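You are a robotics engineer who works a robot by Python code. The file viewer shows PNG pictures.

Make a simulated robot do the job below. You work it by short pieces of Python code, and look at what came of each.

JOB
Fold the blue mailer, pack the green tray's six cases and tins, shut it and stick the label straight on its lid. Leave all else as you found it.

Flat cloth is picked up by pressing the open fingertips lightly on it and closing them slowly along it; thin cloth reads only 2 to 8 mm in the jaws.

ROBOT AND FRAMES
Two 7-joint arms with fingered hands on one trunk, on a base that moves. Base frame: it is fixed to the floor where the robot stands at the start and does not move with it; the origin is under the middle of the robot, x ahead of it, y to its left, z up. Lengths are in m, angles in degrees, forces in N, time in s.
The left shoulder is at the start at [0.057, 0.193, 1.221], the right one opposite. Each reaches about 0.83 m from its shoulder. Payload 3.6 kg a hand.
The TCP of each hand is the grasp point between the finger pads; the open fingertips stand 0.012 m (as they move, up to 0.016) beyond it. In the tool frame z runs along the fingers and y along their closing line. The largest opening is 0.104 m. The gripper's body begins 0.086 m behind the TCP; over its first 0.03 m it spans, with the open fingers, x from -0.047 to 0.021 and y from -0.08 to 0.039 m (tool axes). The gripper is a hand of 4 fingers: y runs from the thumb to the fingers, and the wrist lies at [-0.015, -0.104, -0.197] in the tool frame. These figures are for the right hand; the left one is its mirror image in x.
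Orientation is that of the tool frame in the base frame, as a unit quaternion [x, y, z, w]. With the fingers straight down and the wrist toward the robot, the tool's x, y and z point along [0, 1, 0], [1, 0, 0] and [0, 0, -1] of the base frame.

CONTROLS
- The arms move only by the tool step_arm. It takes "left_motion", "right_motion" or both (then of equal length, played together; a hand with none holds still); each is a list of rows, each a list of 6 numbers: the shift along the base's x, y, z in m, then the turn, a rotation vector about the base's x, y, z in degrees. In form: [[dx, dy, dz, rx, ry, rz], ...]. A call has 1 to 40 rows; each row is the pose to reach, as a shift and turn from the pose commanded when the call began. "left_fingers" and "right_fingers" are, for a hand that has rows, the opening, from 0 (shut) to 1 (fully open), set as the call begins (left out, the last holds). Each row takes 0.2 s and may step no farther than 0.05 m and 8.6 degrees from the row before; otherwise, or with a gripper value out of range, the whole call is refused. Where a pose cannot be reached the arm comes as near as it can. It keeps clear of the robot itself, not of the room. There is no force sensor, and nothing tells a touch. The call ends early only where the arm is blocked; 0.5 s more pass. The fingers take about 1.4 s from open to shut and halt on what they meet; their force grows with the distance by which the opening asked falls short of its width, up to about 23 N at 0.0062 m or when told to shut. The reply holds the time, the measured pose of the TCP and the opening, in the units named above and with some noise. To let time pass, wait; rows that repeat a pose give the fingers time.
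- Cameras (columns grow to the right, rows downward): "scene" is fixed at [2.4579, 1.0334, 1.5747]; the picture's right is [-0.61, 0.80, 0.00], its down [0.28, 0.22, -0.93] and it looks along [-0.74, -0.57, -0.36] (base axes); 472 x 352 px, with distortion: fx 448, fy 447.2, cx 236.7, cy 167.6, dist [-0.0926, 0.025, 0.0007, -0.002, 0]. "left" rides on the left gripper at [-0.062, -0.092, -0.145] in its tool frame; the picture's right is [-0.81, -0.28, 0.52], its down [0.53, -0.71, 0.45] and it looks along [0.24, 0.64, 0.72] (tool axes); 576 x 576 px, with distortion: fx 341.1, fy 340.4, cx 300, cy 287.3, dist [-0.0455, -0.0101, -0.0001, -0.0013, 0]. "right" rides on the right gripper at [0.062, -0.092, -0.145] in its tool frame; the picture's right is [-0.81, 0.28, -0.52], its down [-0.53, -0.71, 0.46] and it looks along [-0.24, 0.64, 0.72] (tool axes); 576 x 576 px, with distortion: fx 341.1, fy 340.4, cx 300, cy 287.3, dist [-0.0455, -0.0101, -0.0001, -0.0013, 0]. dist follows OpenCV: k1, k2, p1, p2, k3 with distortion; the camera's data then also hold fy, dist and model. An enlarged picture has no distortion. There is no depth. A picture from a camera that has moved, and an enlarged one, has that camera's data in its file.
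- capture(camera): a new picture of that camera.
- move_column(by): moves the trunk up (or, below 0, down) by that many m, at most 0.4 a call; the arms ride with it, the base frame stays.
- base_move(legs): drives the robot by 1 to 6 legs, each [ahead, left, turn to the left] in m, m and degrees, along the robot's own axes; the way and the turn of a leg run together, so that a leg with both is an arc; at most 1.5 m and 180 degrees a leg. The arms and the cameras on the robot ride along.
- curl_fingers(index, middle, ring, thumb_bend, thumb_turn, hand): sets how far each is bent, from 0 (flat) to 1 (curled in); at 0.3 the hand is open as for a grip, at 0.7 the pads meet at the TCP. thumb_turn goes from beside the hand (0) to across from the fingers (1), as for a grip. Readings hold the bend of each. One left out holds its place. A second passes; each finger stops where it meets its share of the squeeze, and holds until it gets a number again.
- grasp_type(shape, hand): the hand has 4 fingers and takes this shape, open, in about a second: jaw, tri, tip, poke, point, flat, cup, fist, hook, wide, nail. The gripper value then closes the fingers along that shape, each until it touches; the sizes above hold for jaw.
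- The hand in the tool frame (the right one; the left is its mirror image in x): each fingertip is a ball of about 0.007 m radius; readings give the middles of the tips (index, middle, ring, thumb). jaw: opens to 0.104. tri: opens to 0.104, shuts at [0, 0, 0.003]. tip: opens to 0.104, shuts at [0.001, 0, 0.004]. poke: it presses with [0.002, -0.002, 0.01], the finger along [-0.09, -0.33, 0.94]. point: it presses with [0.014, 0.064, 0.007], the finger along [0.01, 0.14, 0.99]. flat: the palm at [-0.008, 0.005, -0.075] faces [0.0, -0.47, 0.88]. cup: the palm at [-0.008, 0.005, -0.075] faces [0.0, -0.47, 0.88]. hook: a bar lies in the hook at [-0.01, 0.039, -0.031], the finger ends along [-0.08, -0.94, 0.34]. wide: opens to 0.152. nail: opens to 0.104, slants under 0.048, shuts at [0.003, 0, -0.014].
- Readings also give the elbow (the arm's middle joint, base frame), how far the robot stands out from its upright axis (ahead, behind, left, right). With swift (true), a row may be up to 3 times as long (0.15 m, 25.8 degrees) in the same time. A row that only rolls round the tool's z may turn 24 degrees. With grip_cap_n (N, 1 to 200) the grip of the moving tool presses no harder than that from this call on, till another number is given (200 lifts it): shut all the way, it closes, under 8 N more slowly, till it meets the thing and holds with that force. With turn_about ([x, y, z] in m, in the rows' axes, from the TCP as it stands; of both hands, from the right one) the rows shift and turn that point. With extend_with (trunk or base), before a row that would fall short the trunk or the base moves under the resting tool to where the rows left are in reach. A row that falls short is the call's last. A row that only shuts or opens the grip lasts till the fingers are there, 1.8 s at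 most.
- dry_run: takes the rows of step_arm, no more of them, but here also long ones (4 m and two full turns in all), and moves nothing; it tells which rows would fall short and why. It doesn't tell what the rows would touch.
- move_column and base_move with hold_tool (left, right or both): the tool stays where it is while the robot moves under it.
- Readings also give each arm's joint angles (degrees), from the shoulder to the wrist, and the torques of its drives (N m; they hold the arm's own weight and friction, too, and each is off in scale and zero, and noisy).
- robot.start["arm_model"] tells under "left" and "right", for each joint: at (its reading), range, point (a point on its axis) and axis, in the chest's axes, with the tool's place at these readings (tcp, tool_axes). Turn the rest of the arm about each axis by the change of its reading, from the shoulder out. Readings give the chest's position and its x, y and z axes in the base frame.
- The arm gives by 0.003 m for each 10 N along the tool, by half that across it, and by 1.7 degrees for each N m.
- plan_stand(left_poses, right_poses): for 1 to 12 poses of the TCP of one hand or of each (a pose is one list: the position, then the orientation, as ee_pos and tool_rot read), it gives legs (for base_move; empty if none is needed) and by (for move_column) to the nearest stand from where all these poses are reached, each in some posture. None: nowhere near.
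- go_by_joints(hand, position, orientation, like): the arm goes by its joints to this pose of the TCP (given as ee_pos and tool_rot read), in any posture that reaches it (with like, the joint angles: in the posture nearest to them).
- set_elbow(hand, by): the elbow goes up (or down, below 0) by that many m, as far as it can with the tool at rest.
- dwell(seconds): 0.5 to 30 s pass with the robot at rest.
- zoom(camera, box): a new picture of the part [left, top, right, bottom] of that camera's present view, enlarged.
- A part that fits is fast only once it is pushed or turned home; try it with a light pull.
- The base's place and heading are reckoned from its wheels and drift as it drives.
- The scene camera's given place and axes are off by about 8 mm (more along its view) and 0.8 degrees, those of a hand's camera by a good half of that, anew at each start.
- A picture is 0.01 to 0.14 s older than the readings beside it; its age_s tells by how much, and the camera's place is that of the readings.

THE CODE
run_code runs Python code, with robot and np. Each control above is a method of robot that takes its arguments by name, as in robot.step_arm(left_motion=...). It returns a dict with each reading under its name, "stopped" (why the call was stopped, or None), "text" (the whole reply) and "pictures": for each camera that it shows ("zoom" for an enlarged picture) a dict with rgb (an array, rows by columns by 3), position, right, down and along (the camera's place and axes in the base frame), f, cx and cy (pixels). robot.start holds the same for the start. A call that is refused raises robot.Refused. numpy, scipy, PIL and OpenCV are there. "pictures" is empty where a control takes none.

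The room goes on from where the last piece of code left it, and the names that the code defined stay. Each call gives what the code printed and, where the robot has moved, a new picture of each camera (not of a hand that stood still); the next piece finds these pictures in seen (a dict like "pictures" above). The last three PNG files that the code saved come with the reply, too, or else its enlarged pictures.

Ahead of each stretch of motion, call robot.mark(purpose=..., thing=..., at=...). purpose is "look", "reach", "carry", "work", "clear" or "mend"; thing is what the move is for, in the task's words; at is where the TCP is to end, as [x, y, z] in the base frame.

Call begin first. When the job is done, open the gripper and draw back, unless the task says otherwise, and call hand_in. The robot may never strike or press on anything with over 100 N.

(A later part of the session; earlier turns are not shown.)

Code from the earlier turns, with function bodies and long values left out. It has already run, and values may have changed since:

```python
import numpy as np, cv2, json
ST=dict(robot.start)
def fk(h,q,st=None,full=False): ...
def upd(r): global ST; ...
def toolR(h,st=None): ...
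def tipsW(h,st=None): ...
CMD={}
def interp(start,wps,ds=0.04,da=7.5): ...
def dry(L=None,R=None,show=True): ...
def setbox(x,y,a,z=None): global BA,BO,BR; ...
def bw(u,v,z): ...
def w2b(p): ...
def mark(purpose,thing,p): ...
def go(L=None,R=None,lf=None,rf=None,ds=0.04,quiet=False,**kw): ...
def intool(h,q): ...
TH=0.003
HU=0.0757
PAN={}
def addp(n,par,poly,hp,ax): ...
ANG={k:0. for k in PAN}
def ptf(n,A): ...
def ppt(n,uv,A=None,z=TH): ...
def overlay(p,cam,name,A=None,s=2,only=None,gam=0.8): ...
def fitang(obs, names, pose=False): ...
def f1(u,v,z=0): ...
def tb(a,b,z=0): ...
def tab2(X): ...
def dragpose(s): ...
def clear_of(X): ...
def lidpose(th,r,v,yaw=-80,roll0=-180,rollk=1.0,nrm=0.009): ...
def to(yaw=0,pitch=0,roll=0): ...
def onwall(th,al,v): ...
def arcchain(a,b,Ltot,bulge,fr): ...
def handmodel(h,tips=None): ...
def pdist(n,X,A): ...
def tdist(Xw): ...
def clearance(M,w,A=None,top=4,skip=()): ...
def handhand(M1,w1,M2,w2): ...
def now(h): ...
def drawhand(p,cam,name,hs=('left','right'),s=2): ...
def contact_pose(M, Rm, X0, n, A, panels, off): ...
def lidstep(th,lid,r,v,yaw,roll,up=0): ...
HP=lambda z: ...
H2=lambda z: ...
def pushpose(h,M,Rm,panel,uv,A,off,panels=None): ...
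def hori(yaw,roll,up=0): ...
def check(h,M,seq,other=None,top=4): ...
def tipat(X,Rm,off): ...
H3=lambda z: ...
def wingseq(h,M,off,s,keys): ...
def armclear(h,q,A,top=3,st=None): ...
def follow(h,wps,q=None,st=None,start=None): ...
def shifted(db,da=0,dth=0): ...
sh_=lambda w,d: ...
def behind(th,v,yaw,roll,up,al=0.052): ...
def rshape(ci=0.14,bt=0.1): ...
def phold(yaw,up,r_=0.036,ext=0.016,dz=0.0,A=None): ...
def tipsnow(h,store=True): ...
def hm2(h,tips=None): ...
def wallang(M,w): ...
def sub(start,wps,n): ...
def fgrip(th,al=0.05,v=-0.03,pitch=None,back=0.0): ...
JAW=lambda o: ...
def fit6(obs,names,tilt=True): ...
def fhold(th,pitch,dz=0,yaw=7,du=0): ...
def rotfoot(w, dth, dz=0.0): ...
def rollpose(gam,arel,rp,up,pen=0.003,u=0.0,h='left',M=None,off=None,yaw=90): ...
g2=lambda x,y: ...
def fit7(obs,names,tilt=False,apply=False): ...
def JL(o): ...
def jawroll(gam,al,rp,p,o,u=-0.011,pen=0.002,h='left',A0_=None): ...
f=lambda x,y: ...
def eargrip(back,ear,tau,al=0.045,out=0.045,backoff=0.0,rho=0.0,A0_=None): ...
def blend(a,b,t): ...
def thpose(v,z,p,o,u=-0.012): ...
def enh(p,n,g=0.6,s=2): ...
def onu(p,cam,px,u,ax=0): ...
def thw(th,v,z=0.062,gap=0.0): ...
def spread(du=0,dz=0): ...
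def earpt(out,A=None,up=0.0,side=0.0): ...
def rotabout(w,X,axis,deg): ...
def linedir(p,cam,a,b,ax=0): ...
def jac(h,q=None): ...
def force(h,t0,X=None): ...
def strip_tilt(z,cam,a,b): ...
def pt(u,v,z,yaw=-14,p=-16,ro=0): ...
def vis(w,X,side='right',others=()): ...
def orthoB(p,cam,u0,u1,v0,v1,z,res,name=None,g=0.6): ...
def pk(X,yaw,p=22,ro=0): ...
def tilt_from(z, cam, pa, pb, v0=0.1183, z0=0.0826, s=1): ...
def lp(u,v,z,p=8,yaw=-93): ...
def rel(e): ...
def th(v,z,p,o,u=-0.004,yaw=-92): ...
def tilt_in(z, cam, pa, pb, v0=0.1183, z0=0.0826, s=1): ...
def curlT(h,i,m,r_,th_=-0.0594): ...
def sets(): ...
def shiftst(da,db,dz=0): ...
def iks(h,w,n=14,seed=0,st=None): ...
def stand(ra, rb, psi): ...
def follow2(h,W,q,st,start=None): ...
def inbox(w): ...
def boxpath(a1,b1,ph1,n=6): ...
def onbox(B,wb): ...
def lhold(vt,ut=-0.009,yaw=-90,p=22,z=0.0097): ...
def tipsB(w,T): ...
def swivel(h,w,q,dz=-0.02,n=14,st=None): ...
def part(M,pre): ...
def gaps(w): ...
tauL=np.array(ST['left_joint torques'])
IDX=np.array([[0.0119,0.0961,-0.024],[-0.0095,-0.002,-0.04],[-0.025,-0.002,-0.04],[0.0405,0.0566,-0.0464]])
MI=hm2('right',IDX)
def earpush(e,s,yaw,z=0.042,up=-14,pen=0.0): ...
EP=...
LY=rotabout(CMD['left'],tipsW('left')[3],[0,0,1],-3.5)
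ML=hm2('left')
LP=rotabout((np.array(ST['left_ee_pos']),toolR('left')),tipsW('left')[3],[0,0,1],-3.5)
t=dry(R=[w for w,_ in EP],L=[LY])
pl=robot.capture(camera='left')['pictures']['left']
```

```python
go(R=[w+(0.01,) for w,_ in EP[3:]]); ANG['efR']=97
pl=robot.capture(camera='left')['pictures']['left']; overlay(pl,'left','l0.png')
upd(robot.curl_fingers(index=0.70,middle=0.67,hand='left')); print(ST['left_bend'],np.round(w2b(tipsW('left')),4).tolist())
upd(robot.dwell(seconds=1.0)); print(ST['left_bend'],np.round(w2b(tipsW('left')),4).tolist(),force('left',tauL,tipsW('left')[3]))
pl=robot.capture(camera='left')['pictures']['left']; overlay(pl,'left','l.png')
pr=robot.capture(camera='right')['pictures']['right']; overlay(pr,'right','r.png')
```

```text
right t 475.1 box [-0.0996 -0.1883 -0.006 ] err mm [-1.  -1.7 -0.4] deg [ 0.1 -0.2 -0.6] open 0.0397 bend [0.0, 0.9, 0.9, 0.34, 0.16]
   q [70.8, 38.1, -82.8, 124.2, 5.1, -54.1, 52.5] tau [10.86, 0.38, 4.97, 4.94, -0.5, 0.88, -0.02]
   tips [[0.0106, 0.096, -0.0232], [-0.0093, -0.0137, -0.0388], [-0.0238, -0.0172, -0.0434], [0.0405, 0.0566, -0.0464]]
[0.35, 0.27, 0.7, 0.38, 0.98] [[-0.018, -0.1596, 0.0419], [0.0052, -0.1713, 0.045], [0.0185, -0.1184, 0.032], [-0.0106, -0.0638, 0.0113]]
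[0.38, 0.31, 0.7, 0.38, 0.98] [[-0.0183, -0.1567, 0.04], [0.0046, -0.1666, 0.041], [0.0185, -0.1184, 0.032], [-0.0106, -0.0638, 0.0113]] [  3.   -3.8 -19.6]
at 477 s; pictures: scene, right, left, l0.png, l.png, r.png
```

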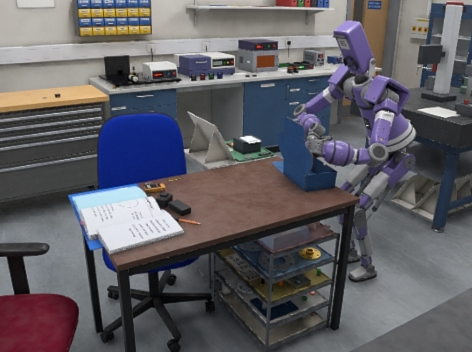

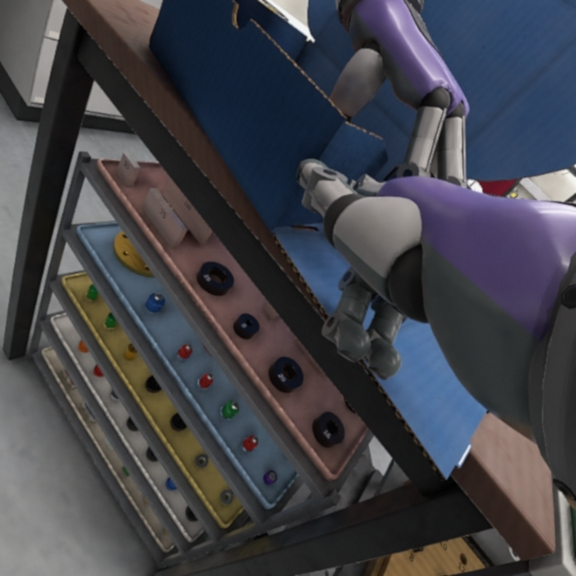

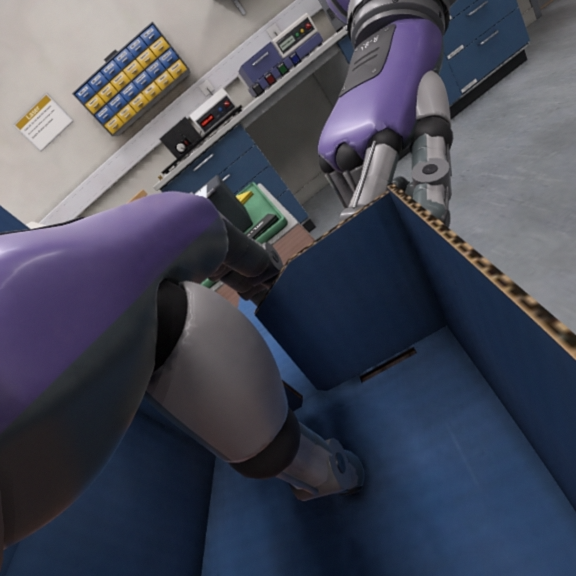

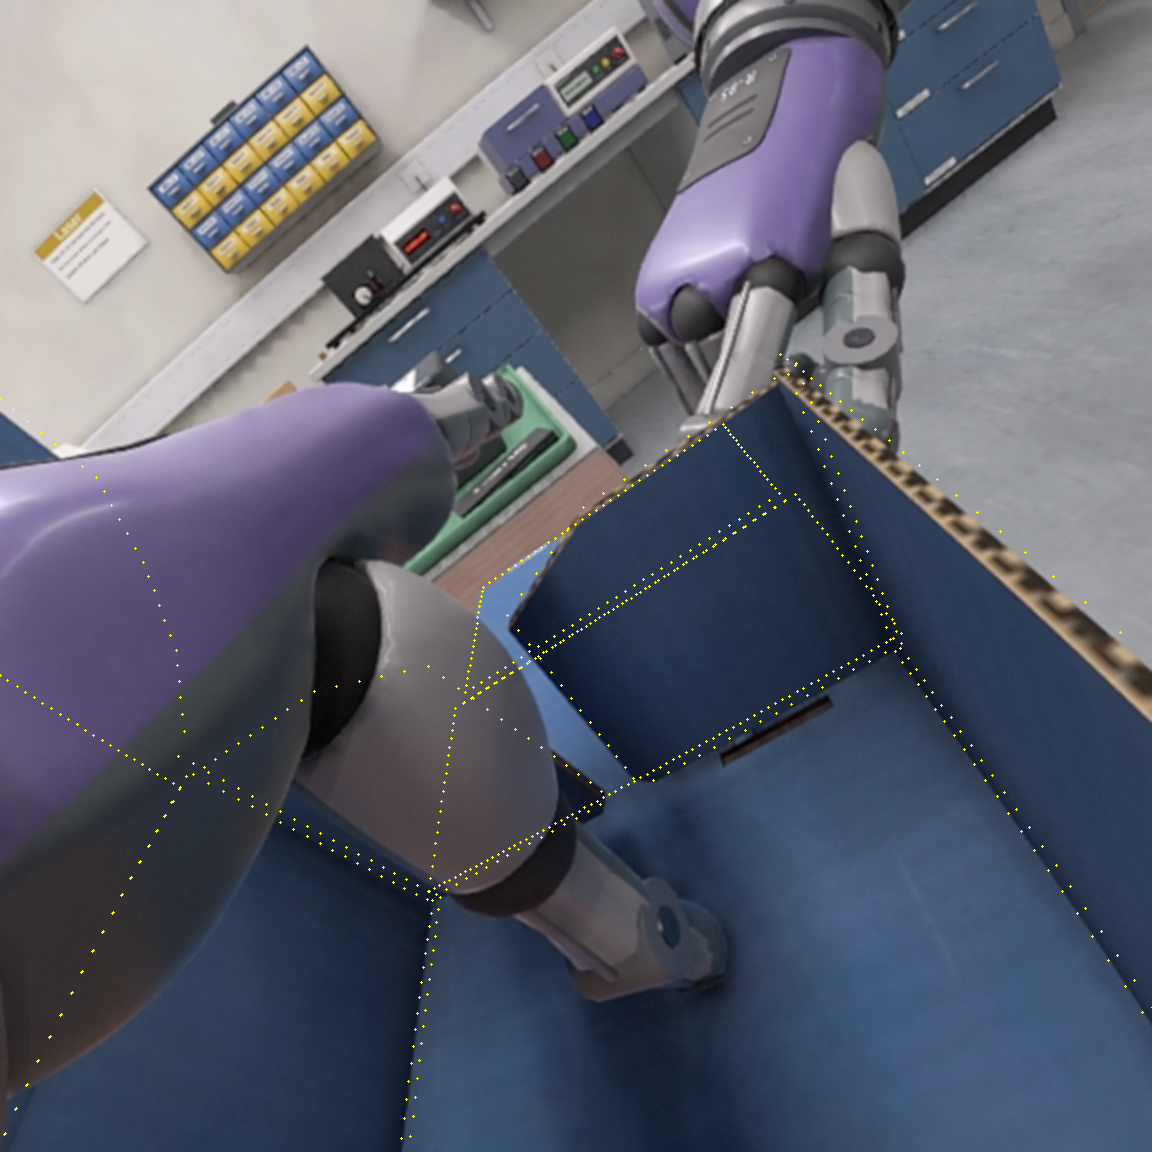

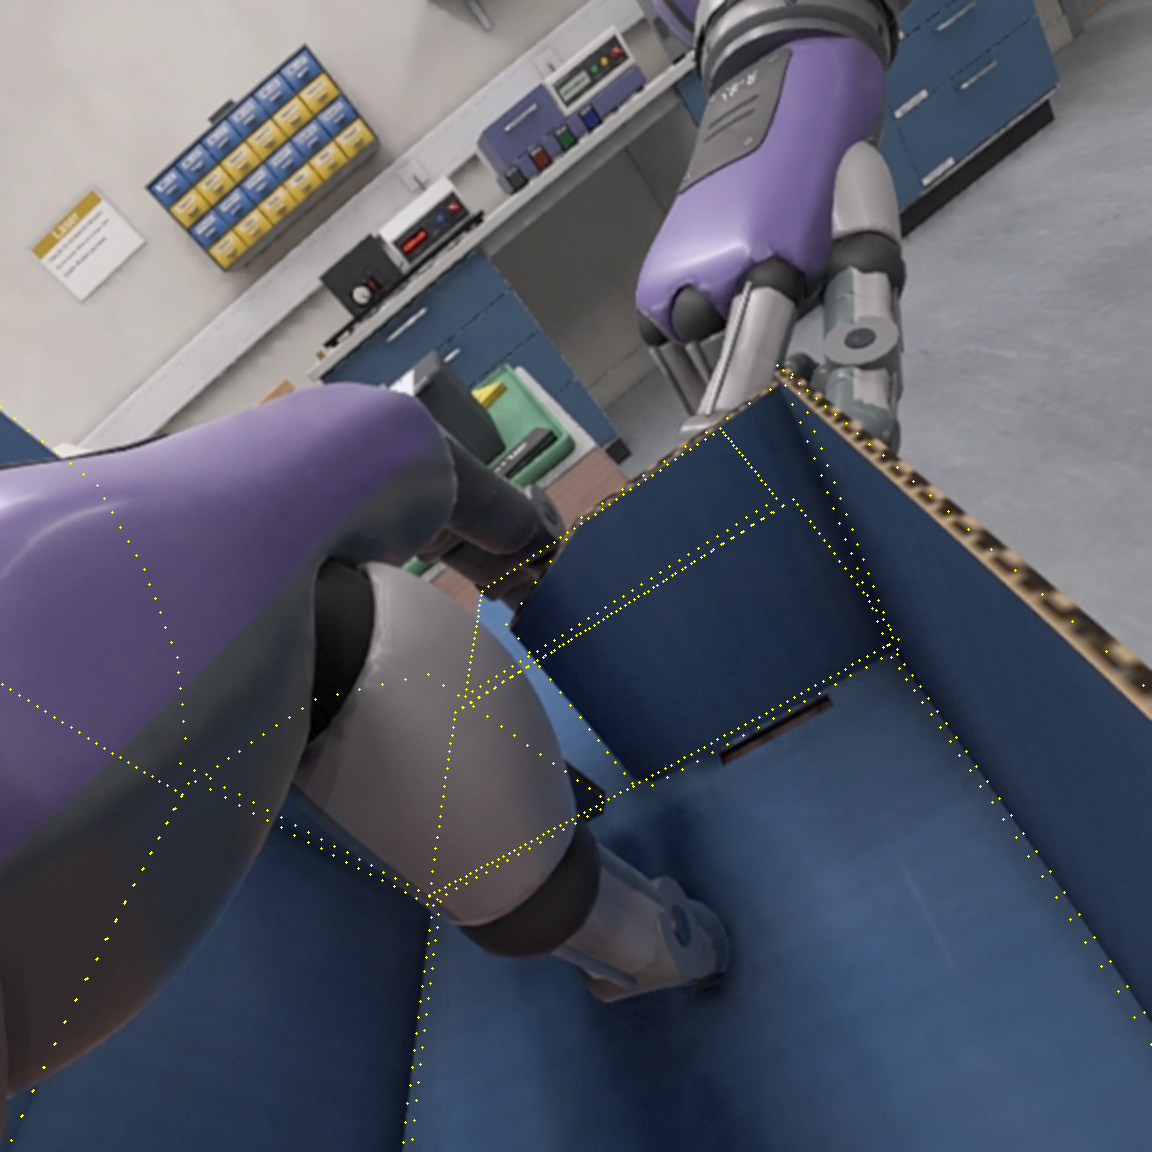

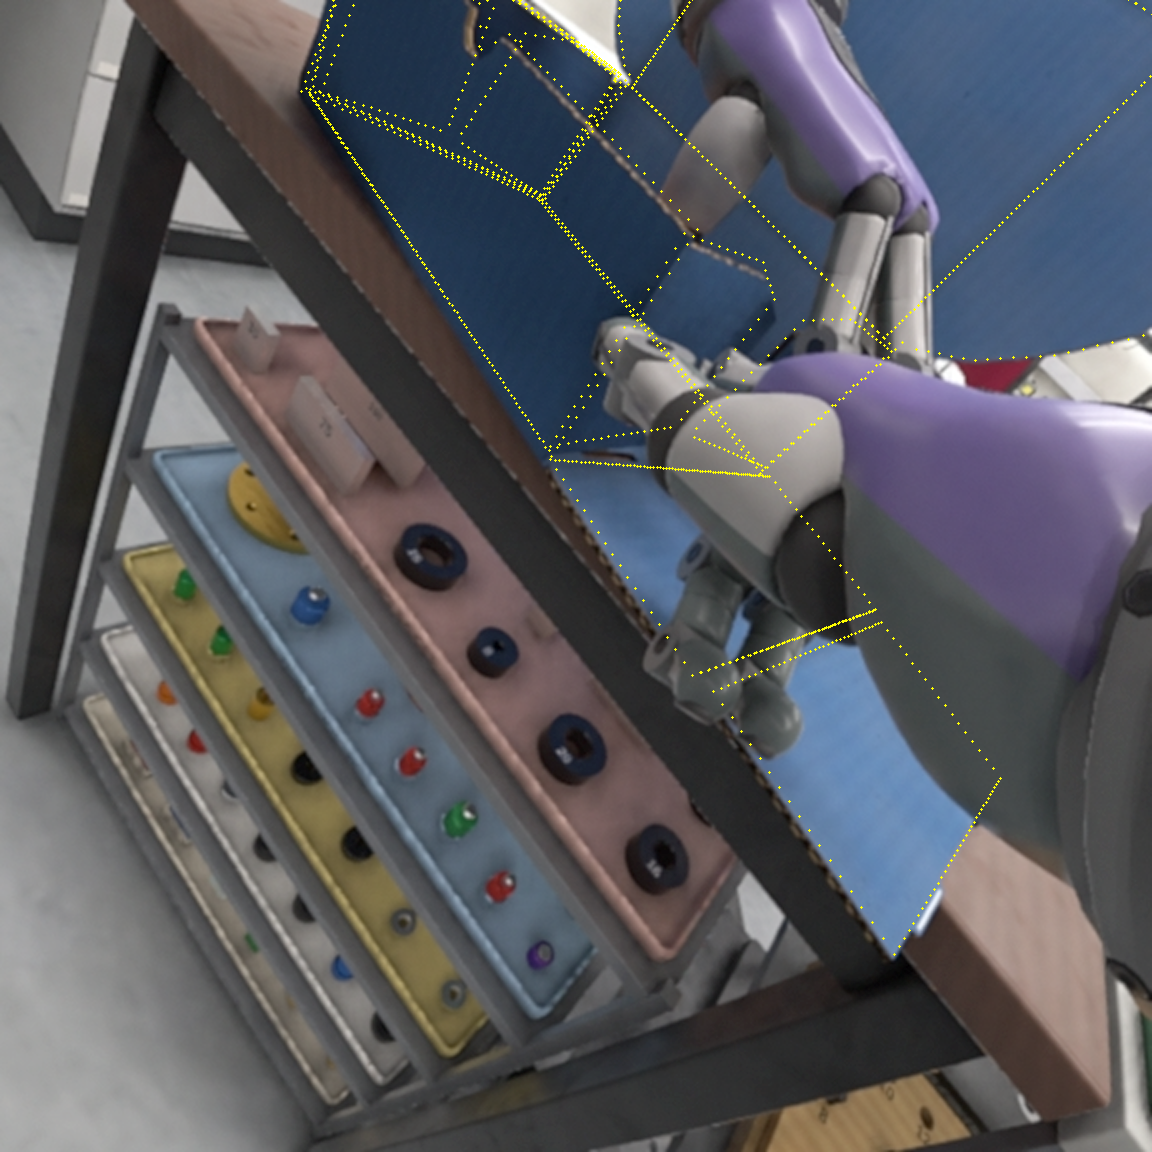

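```python
r=upd(robot.curl_fingers(index=0.70,middle=0.67,hand='left')); print(ST['left_bend'],np.round(w2b(tipsW('left')),4).tolist(),force('left',tauL,tipsW('left')[3]))
pl=robot.capture(camera='left')['pictures']['left']; overlay(pl,'left','l.png')
```

```text
[0.63, 0.58, 0.7, 0.4, 0.99] [[-0.0157, -0.1248, 0.0298], [0.0021, -0.1327, 0.0308], [0.0191, -0.1182, 0.0341], [-0.0105, -0.0639, 0.0112]] [  3.4  -3.8 -20.1]
at 478 s; pictures: scene, left, l.png
```

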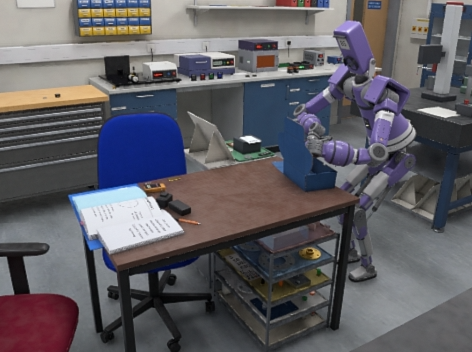

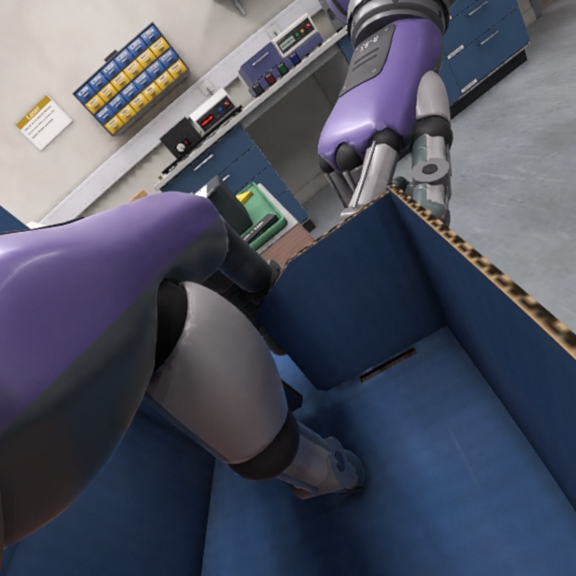

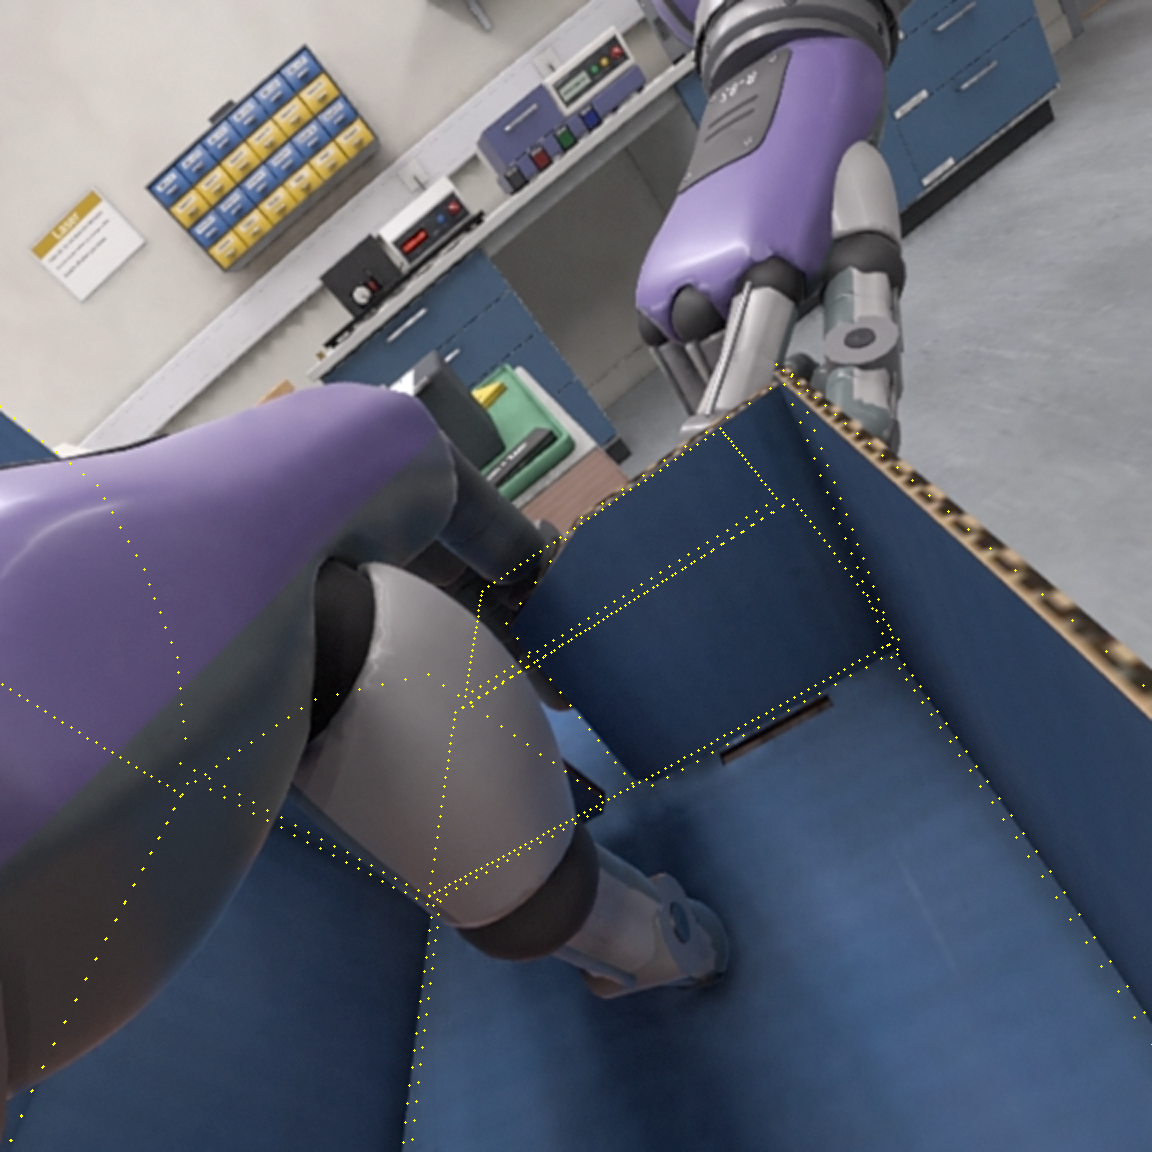

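```python
IDX=np.array(ST['right_fingertips']); MI=hm2('right',IDX)
LP=(np.array(ST['left_ee_pos']),toolR('left')); XT=tipsW('left')[3]
def earstop(g):
    A=dict(ANG,owR=g)
    for e in np.arange(95,60,-1.0):
        A['efR']=e; X=ppt('efR',(-0.079,-0.186),A,z=0); R_,t=ptf('owR',A)
        if ((X-t)@R_)[0,2]<TH: return e
for dp in(0,7):
    w=rotabout(LP,XT,-LP[1][:,0]*np.sign((BR@[1,0,0])@LP[1][:,0]),dp); q=follow('left',[w])[0][0]
    print('dpitch',dp,armclear('left',q,ANG,1)[0])
    for g in(50,55,60):
        e=earstop(g); A=dict(ANG,owR=g,stR=3,iwR=3,efR=e,ebR=e)
        for b in(0.7,0.58,0.52):
            T_=curlT('left',b,b,b,-0.05); c={p:clearance(hm2('left',T_),w,A,1,skip=[n for n in PAN if n not in pp])[0][0] for p,pp in(('ear',('efR','ebR')),('wing',('owR','stR','iwR')))}
            print('  g',g,'ear',e,'bend',b,tipsB(w,T_)[0],c)
WK=[(0,0,0.137,-0.056,42,9),(10,2,0.13,-0.052,45,6),(24,5,0.115,-0.04,52,0),(38,6,0.098,-0.03,60,-8),(48,4,0.074,-0.02,68,-12),(54,3,0.07,-0.015,72,-13)]
WS=wingseq('right',MI,IDX[0],-1,WK)
PRE=[tipat(bw(-0.066,-0.147,0.04),hori(42,0,-13),IDX[0]),tipat(bw(-0.10,-0.225,0.03),hori(42,0,-2),IDX[0]),tipat(bw(-0.094,-0.275,-0.013),hori(42,0,9),IDX[0]),sh_(WS[0][0],(0,0,-0.005))]
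for w in interp(CMD['right'],PRE,0.02): print(tipsB(w,IDX)[0],clearance(MI,w,ANG,2))
for w,A in WS: print(tipsB(w,IDX)[0],clearance(MI,w,A,3))
for q,e,a in follow('right',PRE+[w for w,_ in WS]):
    P_=fk('right',q,None,full=True)[2]; print(np.round(q).astype(int).tolist(),round(e,1),np.round(tab2(P_[5]),2),np.round(tab2(P_[3]),2))
t=dry(R=PRE+[w for w,_ in WS])
```

```text
dpitch 0 [(31, 'lid', 9)]
  g 50 ear 82.0 bend 0.7 [-0.014, -0.119, 0.029] {'ear': -8.5, 'wing': 4.9}
  g 50 ear 82.0 bend 0.58 [-0.014, -0.134, 0.034] {'ear': 0.1, 'wing': -0.7}
  g 50 ear 82.0 bend 0.52 [-0.014, -0.141, 0.037] {'ear': 4.9, 'wing': -3.6}
  g 55 ear 83.0 bend 0.7 [-0.014, -0.119, 0.029] {'ear': -7.3, 'wing': 3.1}
  g 55 ear 83.0 bend 0.58 [-0.014, -0.134, 0.034] {'ear': 1.2, 'wing': -4.8}
  g 55 ear 83.0 bend 0.52 [-0.014, -0.141, 0.037] {'ear': 4.9, 'wing': -8.3}
  g 60 ear 84.0 bend 0.7 [-0.014, -0.119, 0.029] {'ear': -6.2, 'wing': -0.5}
  g 60 ear 84.0 bend 0.58 [-0.014, -0.134, 0.034] {'ear': 2.2, 'wing': -8.5}
  g 60 ear 84.0 bend 0.52 [-0.014, -0.141, 0.037] {'ear': 4.9, 'wing': -8.5}
dpitch 7 [(23, 'front', 6)]
  g 50 ear 82.0 bend 0.7 [-0.014, -0.116, 0.036] {'ear': -8.5, 'wing': 5.0}
  g 50 ear 82.0 bend 0.58 [-0.014, -0.13, 0.043] {'ear': -3.7, 'wing': 5.0}
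  g 50 ear 82.0 bend 0.52 [-0.014, -0.137, 0.046] {'ear': 3.1, 'wing': 5.0}
  g 55 ear 83.0 bend 0.7 [-0.014, -0.116, 0.036] {'ear': -8.5, 'wing': 5.0}
  g 55 ear 83.0 bend 0.58 [-0.014, -0.13, 0.043] {'ear': -2.7, 'wing': 4.1}
  g 55 ear 83.0 bend 0.52 [-0.014, -0.137, 0.046] {'ear': 4.2, 'wing': 1.4}
  g 60 ear 84.0 bend 0.7 [-0.014, -0.116, 0.036] {'ear': -8.5, 'wing': 5.0}
  g 60 ear 84.0 bend 0.58 [-0.014, -0.13, 0.043] {'ear': -1.6, 'wing': -0.5}
  g 60 ear 84.0 bend 0.52 [-0.014, -0.137, 0.046] {'ear': 5.0, 'wing': -3.8}
[-0.053, -0.134, 0.04] [(12.9, 'efR', 'indexT'), (19.1, 'owR', 'middle5')]
[-0.066, -0.147, 0.04] [(24.7, 'efR', 'indexT'), (27.2, 'front', 'indexT')]
[-0.074, -0.166, 0.038] [(27.7, 'owR', 'indexT'), (29.9, 'iwR', 'ring4')]
[-0.083, -0.186, 0.035] [(25.6, 'owR', 'indexT'), (29.6, 'stR', 'indexT')]
[-0.091, -0.205, 0.033] [(25.9, 'owR', 'indexT'), (27.6, 'iwR', 'indexT')]
[-0.1, -0.225, 0.03] [(31.2, 'iwR', 'indexT'), (35.0, 'stR', 'indexT')]
[-0.098, -0.237, 0.019] [(23.5, 'iwR', 'indexT'), (35.7, 'stR', 'indexT')]
[-0.097, -0.25, 0.009] [(18.2, 'iwR', 'indexT'), (42.2, 'stR', 'indexT')]
[-0.095, -0.262, -0.002] [(16.5, 'iwR', 'indexT'), (52.7, 'stR', 'indexT')]
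[-0.094, -0.275, -0.013] [(19.0, 'iwR', 'indexT'), (55.4, 'table', 'indexT')]
[-0.081, -0.268, -0.017] [(10.9, 'iwR', 'index7'), (41.7, 'table', 'indexT')]
[-0.069, -0.262, -0.022] [(6.3, 'iwR', 'index6'), (28.1, 'table', 'indexT')]
[-0.056, -0.255, -0.026] [(4.3, 'iwR', 'index5'), (14.4, 'table', 'indexT')]
[-0.056, -0.255, -0.021] [(0.2, 'iwR', 'index5'), (14.4, 'table', 'indexT'), (45.8, 'stR', 'indexT')]
[-0.052, -0.251, 0.007] [(0.1, 'iwR', 'index5'), (11.2, 'table', 'indexT'), (38.7, 'stR', 'indexT')]
[-0.04, -0.229, 0.041] [(0.1, 'iwR', 'index6'), (22.5, 'stR', 'indexT'), (23.9, 'table', 'ring4')]
[-0.03, -0.202, 0.056] [(0.1, 'iwR', 'index7'), (6.8, 'stR', 'indexT'), (12.2, 'owR', 'indexT')]
[-0.02, -0.177, 0.049] [(-0.1, 'stR', 'index7'), (0.1, 'owR', 'index7'), (0.9, 'iwR', 'index6')]
[-0.015, -0.168, 0.052] [(0.1, 'owR', 'index7'), (0.2, 'stR', 'index7'), (1.6, 'iwR', 'index6')]
[67, 44, -83, 129, 1, -52, 54] 0.0 [-0.2   0.08  0.16] [-0.31 -0.19  0.18]
[45, 59, -72, 127, -32, -27, 72] 0.0 [-0.26 -0.    0.1 ] [-0.41 -0.23  0.2 ]
[39, 57, -70, 106, -107, -24, 144] 0.0 [-0.27 -0.06  0.01] [-0.43 -0.22  0.19]
[44, 51, -70, 99, -107, -20, 145] 0.0 [-0.23 -0.05 -0.01] [-0.4  -0.2   0.17]
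[43, 51, -69, 100, -106, -20, 144] 0.0 [-0.23 -0.05 -0.  ] [-0.41 -0.2   0.17]
[44, 55, -64, 108, -90, -10, 129] 0.0 [-0.22 -0.05  0.04] [-0.41 -0.21  0.18]
[78, 59, -96, 114, -50, -12, 104] 0.0 [-0.17 -0.05  0.1 ] [-0.33 -0.24  0.25]
[111, 52, -124, 115, -29, -10, 99] 0.0 [-0.12 -0.04  0.15] [-0.26 -0.23  0.32]
[117, 43, -127, 107, -27, -1, 100] 0.0 [-0.08 -0.03  0.16] [-0.22 -0.21  0.34]
[118, 40, -127, 103, -27, 5, 100] 0.0 [-0.05 -0.03  0.17] [-0.2  -0.2   0.35]
every row is in reach
at 478 s; pictures: scene
```

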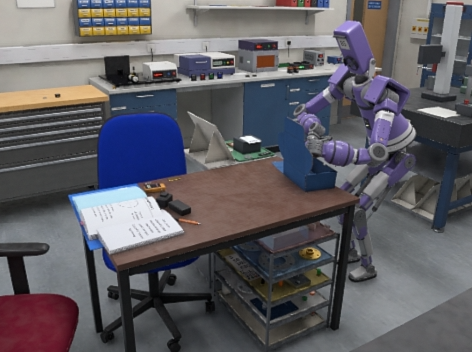

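```python
ax=-LP[1][:,0]*np.sign((BR@[1,0,0])@LP[1][:,0])
LPI=rotabout(CMD['left'],XT,ax,7)
mark('reach','blue mailer right side wall',PRE[-1][0])
go(R=[PRE[0]+(0.014,),PRE[1]+(0.03,),PRE[2]+(0.03,),PRE[3]+(0.016,)],L=[LPI])
print(ST['left_bend'],np.round(w2b(tipsW('left')),4).tolist(),force('left',tauL,tipsW('left')[3]))
pl=robot.capture(camera='left')['pictures']['left']; overlay(pl,'left','l.png')
pr=robot.capture(camera='right')['pictures']['right']; overlay(pr,'right','r.png')
```

```text
left t 481.5 box [-0.0071 -0.1096  0.0371] err mm [3.1 0.9 8.8] deg [ 1.5 -0.3 -0.1] open 0.0469 bend [0.65, 0.6, 0.7, 0.41, 0.98]
   q [56.4, 33.3, -21.4, 85.3, -80.7, 78.6, 105.4] tau [3.94, 2.97, 0.21, 0.57, -1.16, -0.2, -0.42]
   tips [[-0.0055, 0.0108, 0.0047], [0.011, 0.0188, 0.0052], [0.0275, 0.008, -0.0008], [-0.0007, -0.0507, 0.0024]]
right t 481.5 box [-0.0963 -0.304  -0.1022] err mm [-0.8  1.2 -0.1] deg [-0.2 -0.  -0.1] open 0.0393 bend [0.0, 0.9, 0.9, 0.34, 0.16]
   q [13.8, 26.0, -18.1, 99.5, -75.7, 21.6, 87.5] tau [4.44, 3.48, 2.52, 6.21, 0.45, 0.19, 0.05]
   tips [[0.0117, 0.0952, -0.024], [-0.0093, -0.0137, -0.0388], [-0.0238, -0.0172, -0.0434], [0.0405, 0.0566, -0.0464]]
[0.65, 0.6, 0.7, 0.41, 0.98] [[-0.0125, -0.1214, 0.0377], [0.004, -0.1287, 0.0409], [0.0205, -0.1162, 0.0415], [-0.0079, -0.0653, 0.0123]] [  3.6  -6.4 -19.8]
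at 482 s; pictures: scene, right, left, l.png, r.png
```

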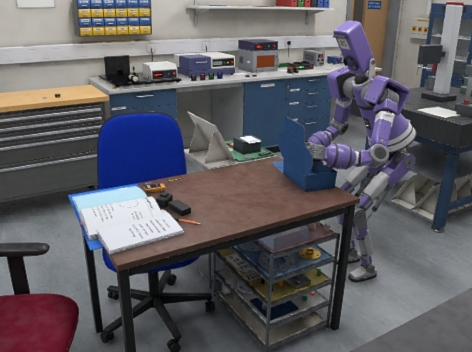

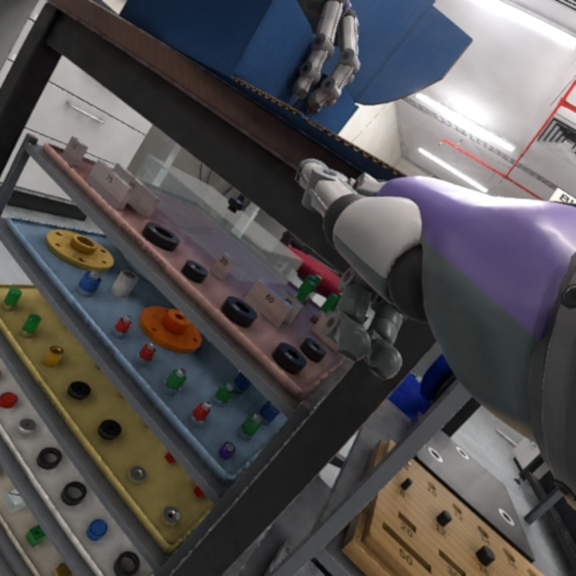

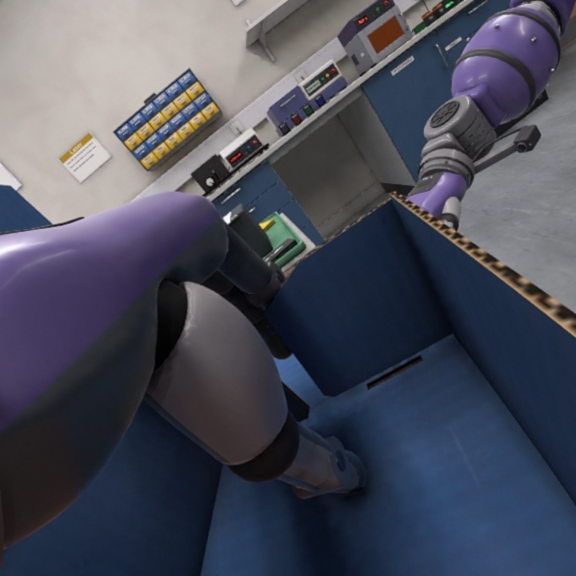

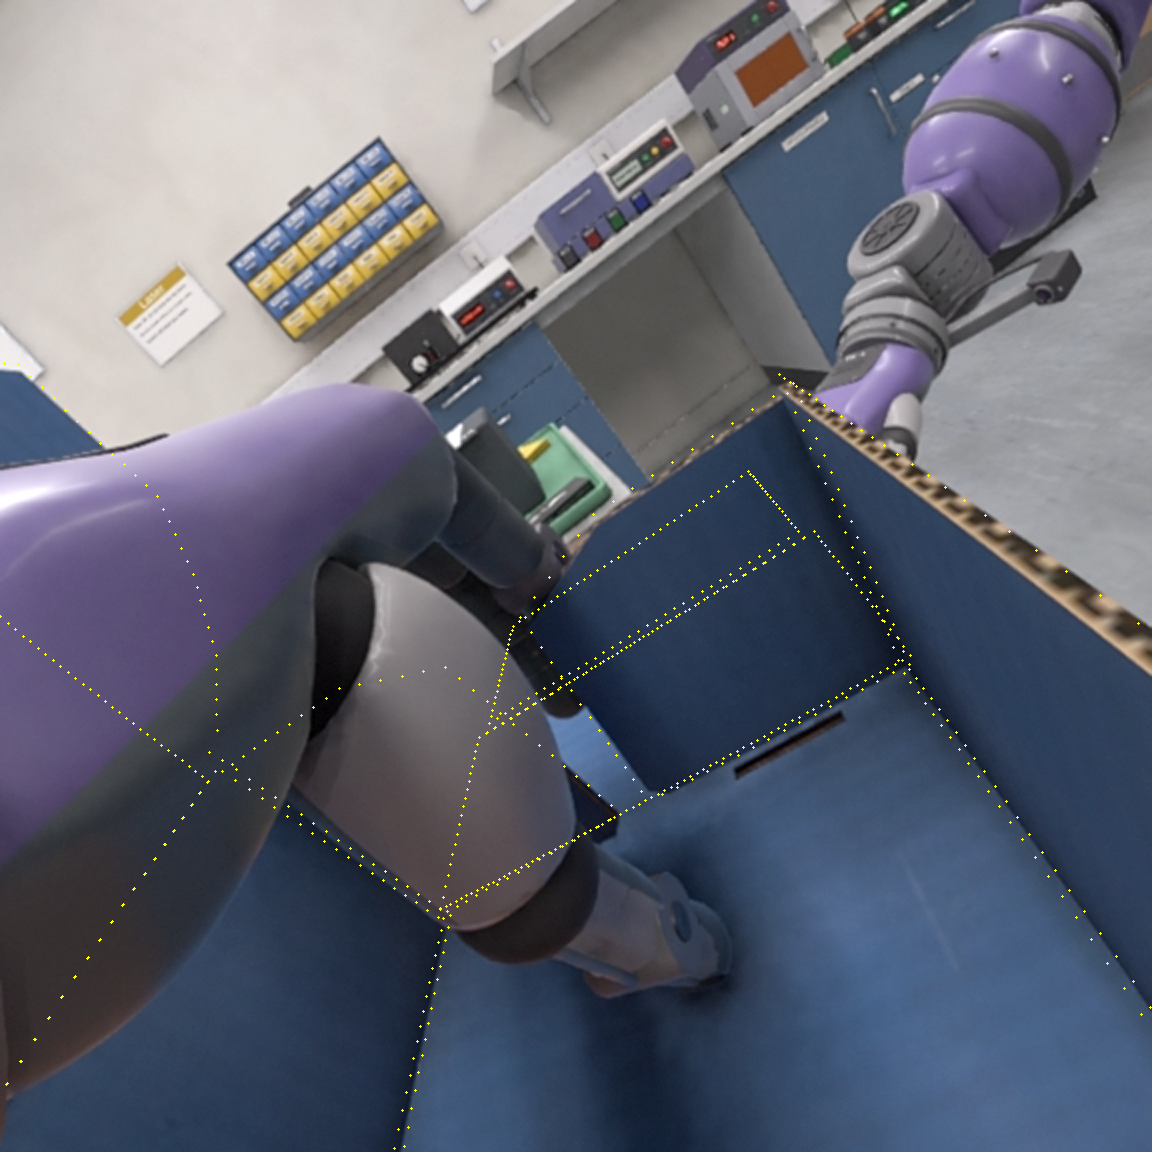

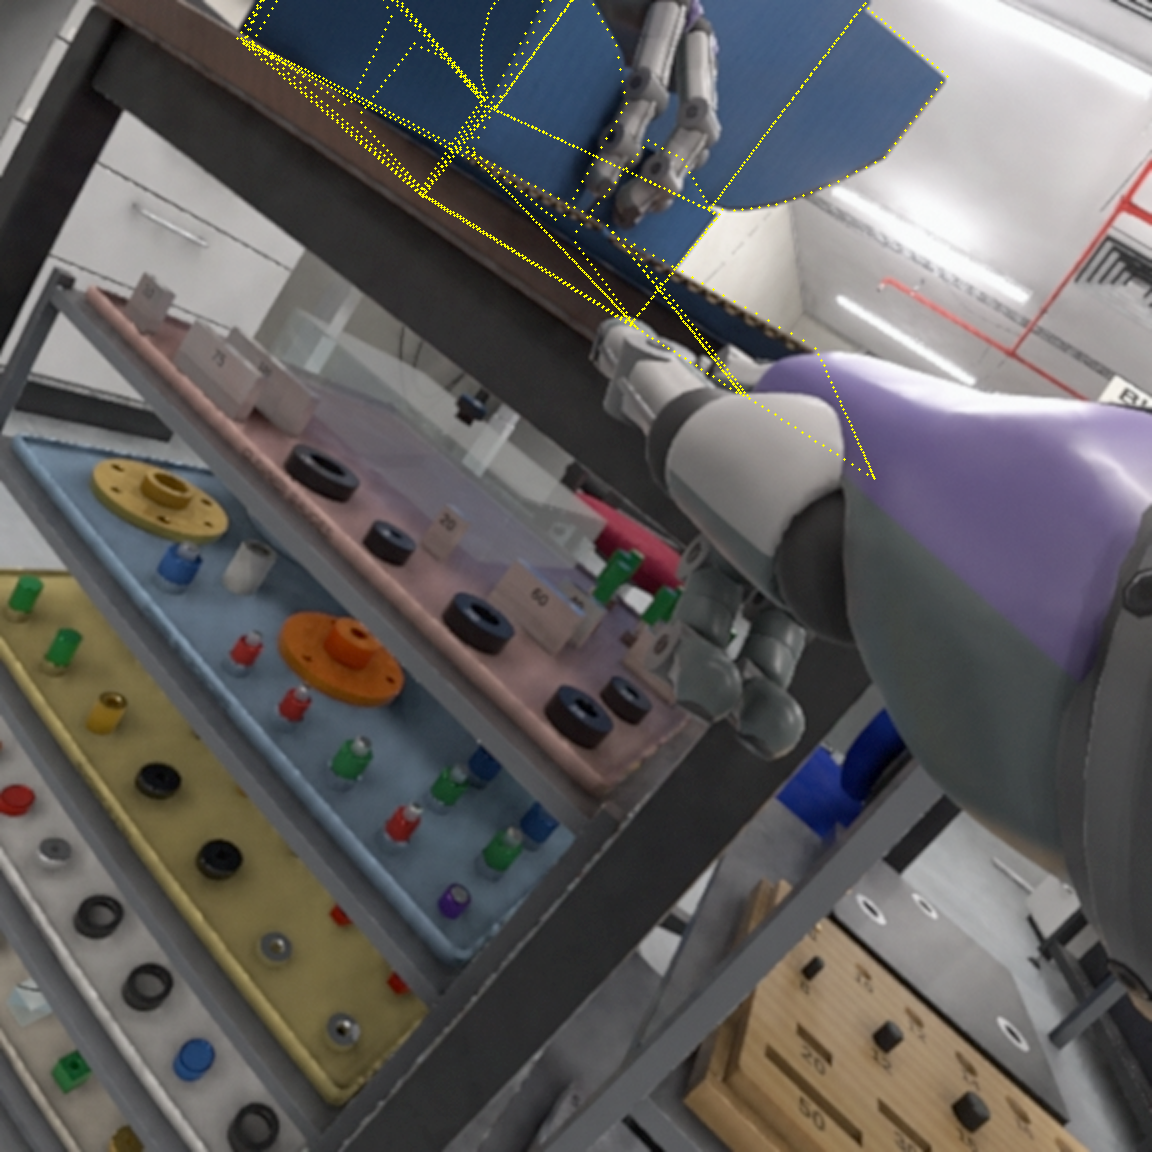

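```python
ANG.update(efR=93)
t=dry(R=[w for w,_ in WS])
if t.startswith('every'):
    mark('work','blue mailer right side wall',WS[-1][0][0])
    go(R=[w+(0.014,) for w,_ in WS[1:]])
    ANG.update(owR=54,stR=3,iwR=3)
    print(ST['left_bend'],np.round(w2b(tipsW('left')),4).tolist(),force('left',tauL,tipsW('left')[3]))
    pl=robot.capture(camera='left')['pictures']['left']; overlay(pl,'left','l.png')
    pr=robot.capture(camera='right')['pictures']['right']; overlay(pr,'right','r.png')
```

```text
every row is in reach
right t 484.7 box [-0.0347 -0.2549  0.0034] err mm [-3.  -0.7 -0.9] deg [ 0.1 -0.   0.1] open 0.0393 bend [0.02, 0.9, 0.9, 0.34, 0.16]
   q [55.3, 34.0, -39.0, 103.2, -107.3, 56.8, 139.4] tau [13.17, 1.07, 4.9, 5.99, 0.69, -0.92, 0.12]
   tips [[0.0112, 0.0941, -0.022], [-0.0093, -0.0137, -0.0388], [-0.0238, -0.0172, -0.0434], [0.0405, 0.0566, -0.0464]]
[0.65, 0.6, 0.7, 0.41, 0.98] [[-0.0123, -0.1215, 0.0377], [0.0042, -0.1288, 0.0408], [0.0207, -0.1164, 0.0415], [-0.0077, -0.0654, 0.0124]] [  2.6  -5.4 -20.2]
at 485 s; pictures: scene, right, l.png, r.png
```

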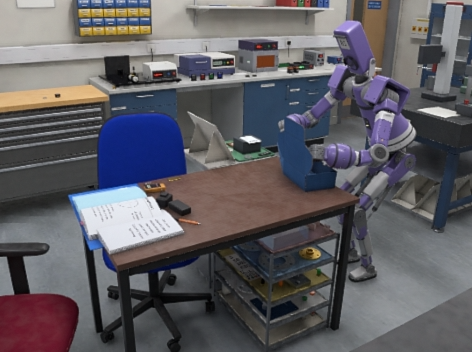

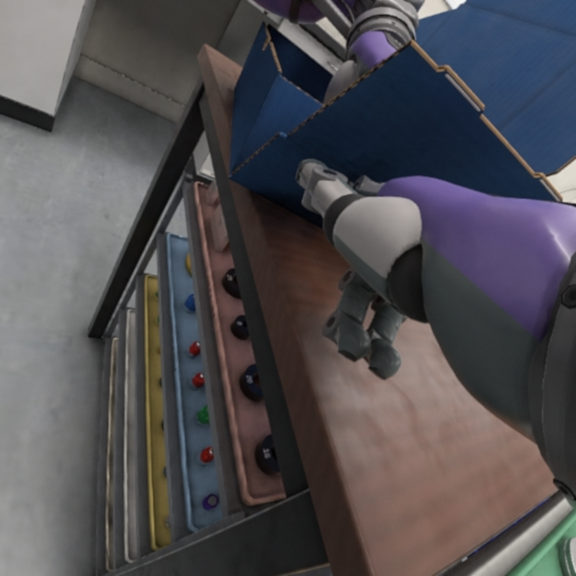

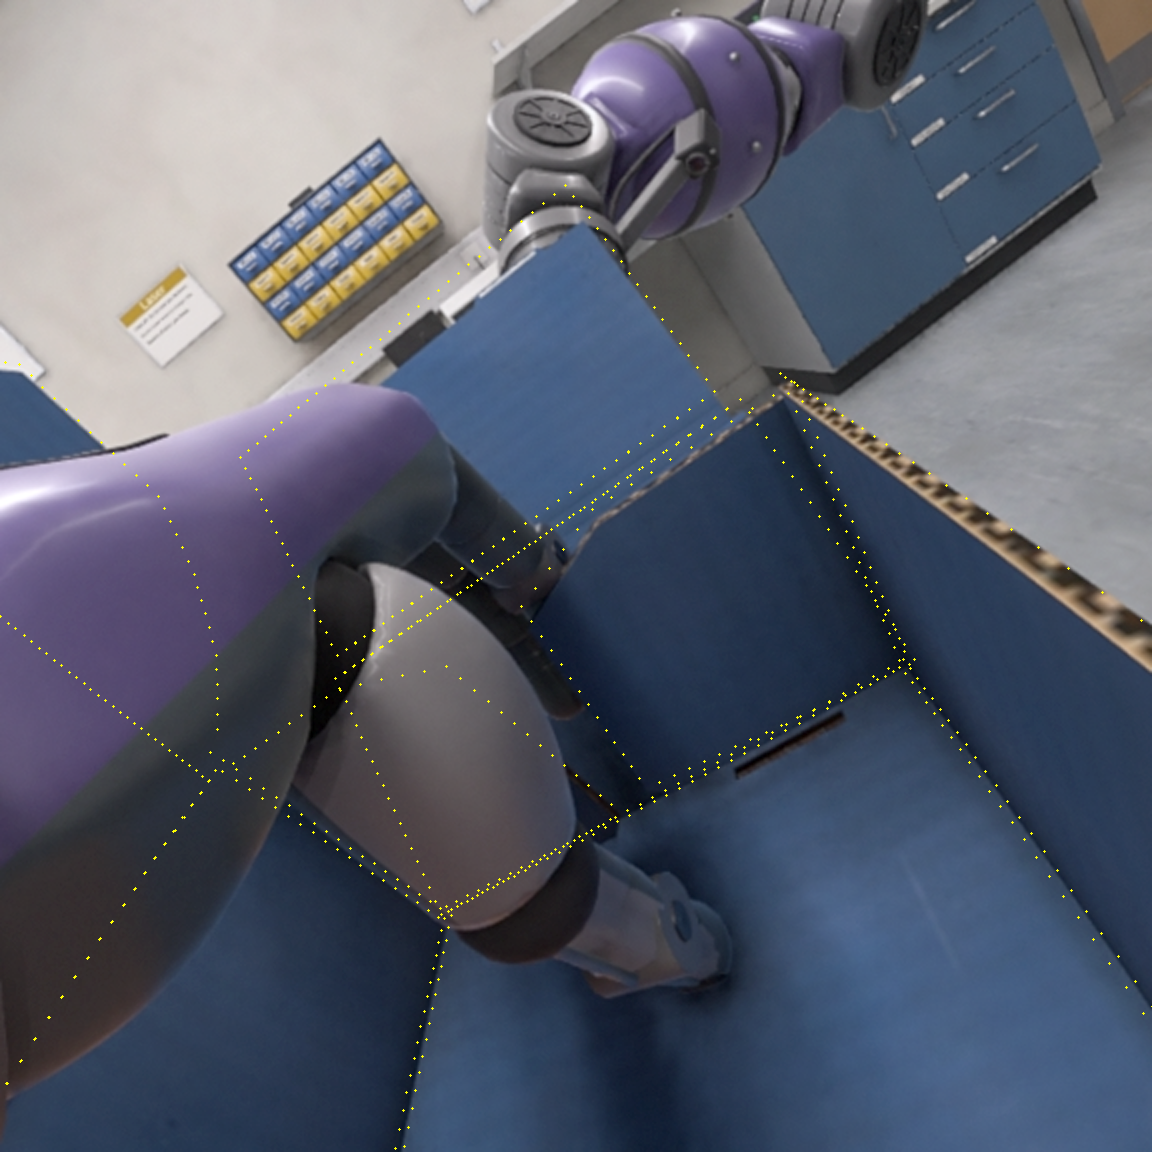

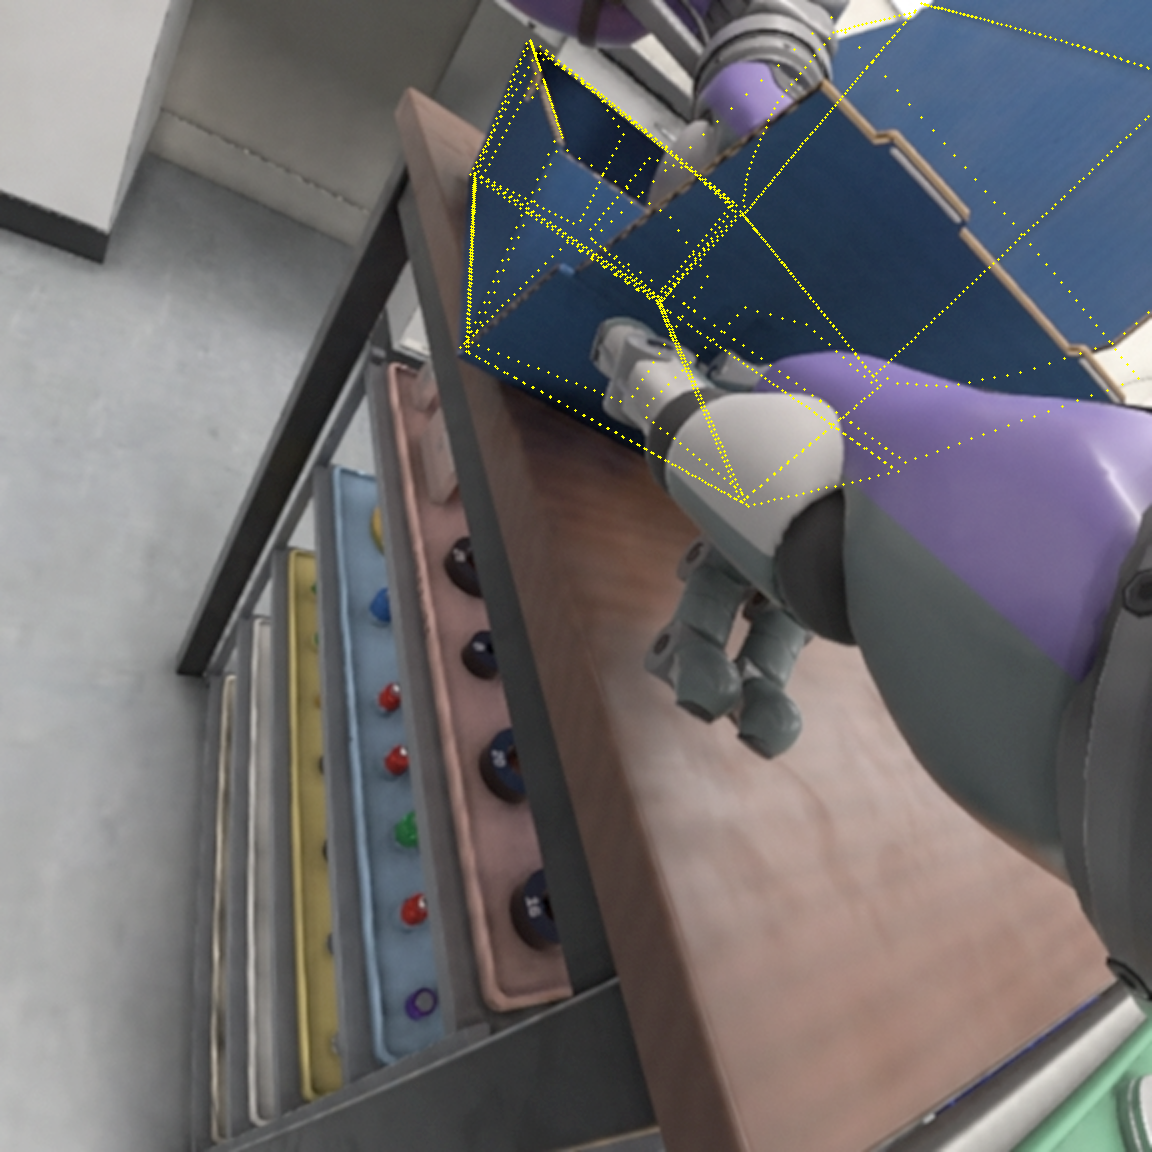

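```python
obs=[(pl,'left','iwR',(-0.0712,-0.2857),f(584,224)),(pr,'right','iwR',(-0.0712,-0.2857),f(825,80)),(pr,'right','owR',(-0.078,-0.2005),f(560,265)),(pr,'right','owR',(-0.078,-0.1183),f(462,351)),(pl,'left','base',(-0.0265,-0.1118,0.0027),f(736,773)),(pl,'left','base',(-0.0547,-0.1118,0.0027),f(843,716)),(pl,'left','base',(0.0757,-0.1153,0.0027),f(445,918)),(pr,'right','front',(-0.1577,0.1153),f(530,42))]
fit7(obs,['owR','aR'],apply=True)
WS2=wingseq('right',MI,IDX[0],-1,[(ANG['owR'],0,0.07,-0.015,72,-13),(56,0,0.068,-0.013,73,-13)])
d=WS2[1][0][0]-WS2[0][0][0]; print(np.round(BR.T@d,4),np.round(BR.T@(WS2[0][0][0]-CMD['right'][0]),4))
go(R=[(CMD['right'][0]+d,WS2[1][0][1],0.004)],quiet=True)
mark('clear','blue mailer right ears',CMD['left'][0])
upd(robot.curl_fingers(index=0.55,middle=0.56,ring=0.53,hand='left')); print(ST['left_bend'],np.round(w2b(tipsW('left')),4).tolist(),force('left',tauL,tipsW('left')[3]))
ANG.update(owR=56,efR=84,ebR=84)
pl=robot.capture(camera='left')['pictures']['left']; overlay(pl,'left','l.png',gam=0.6)
pr=robot.capture(camera='right')['pictures']['right']; overlay(pr,'right','r.png')
```

```text
{'owR': 49.8, 'aR': 3.5} pose [0.6 0.2 0. ] res [0, -3, -1, 1, 1, 0, -1, 0, 1, -1, -4, 2, -1, 0, -1, -1]
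table [0.083  0.3556 0.    ] -10.3
[0.0035 0.0071 0.0047] [ 0.0007 -0.004  -0.0044]
[0.55, 0.56, 0.51, 0.4, 0.98] [[-0.0158, -0.1347, 0.0421], [0.0035, -0.1331, 0.0435], [0.0206, -0.1378, 0.05], [-0.0095, -0.0655, 0.0113]] [  0.7  -6.  -19.3]
at 488 s; pictures: scene, right, left, l.png, r.png
```

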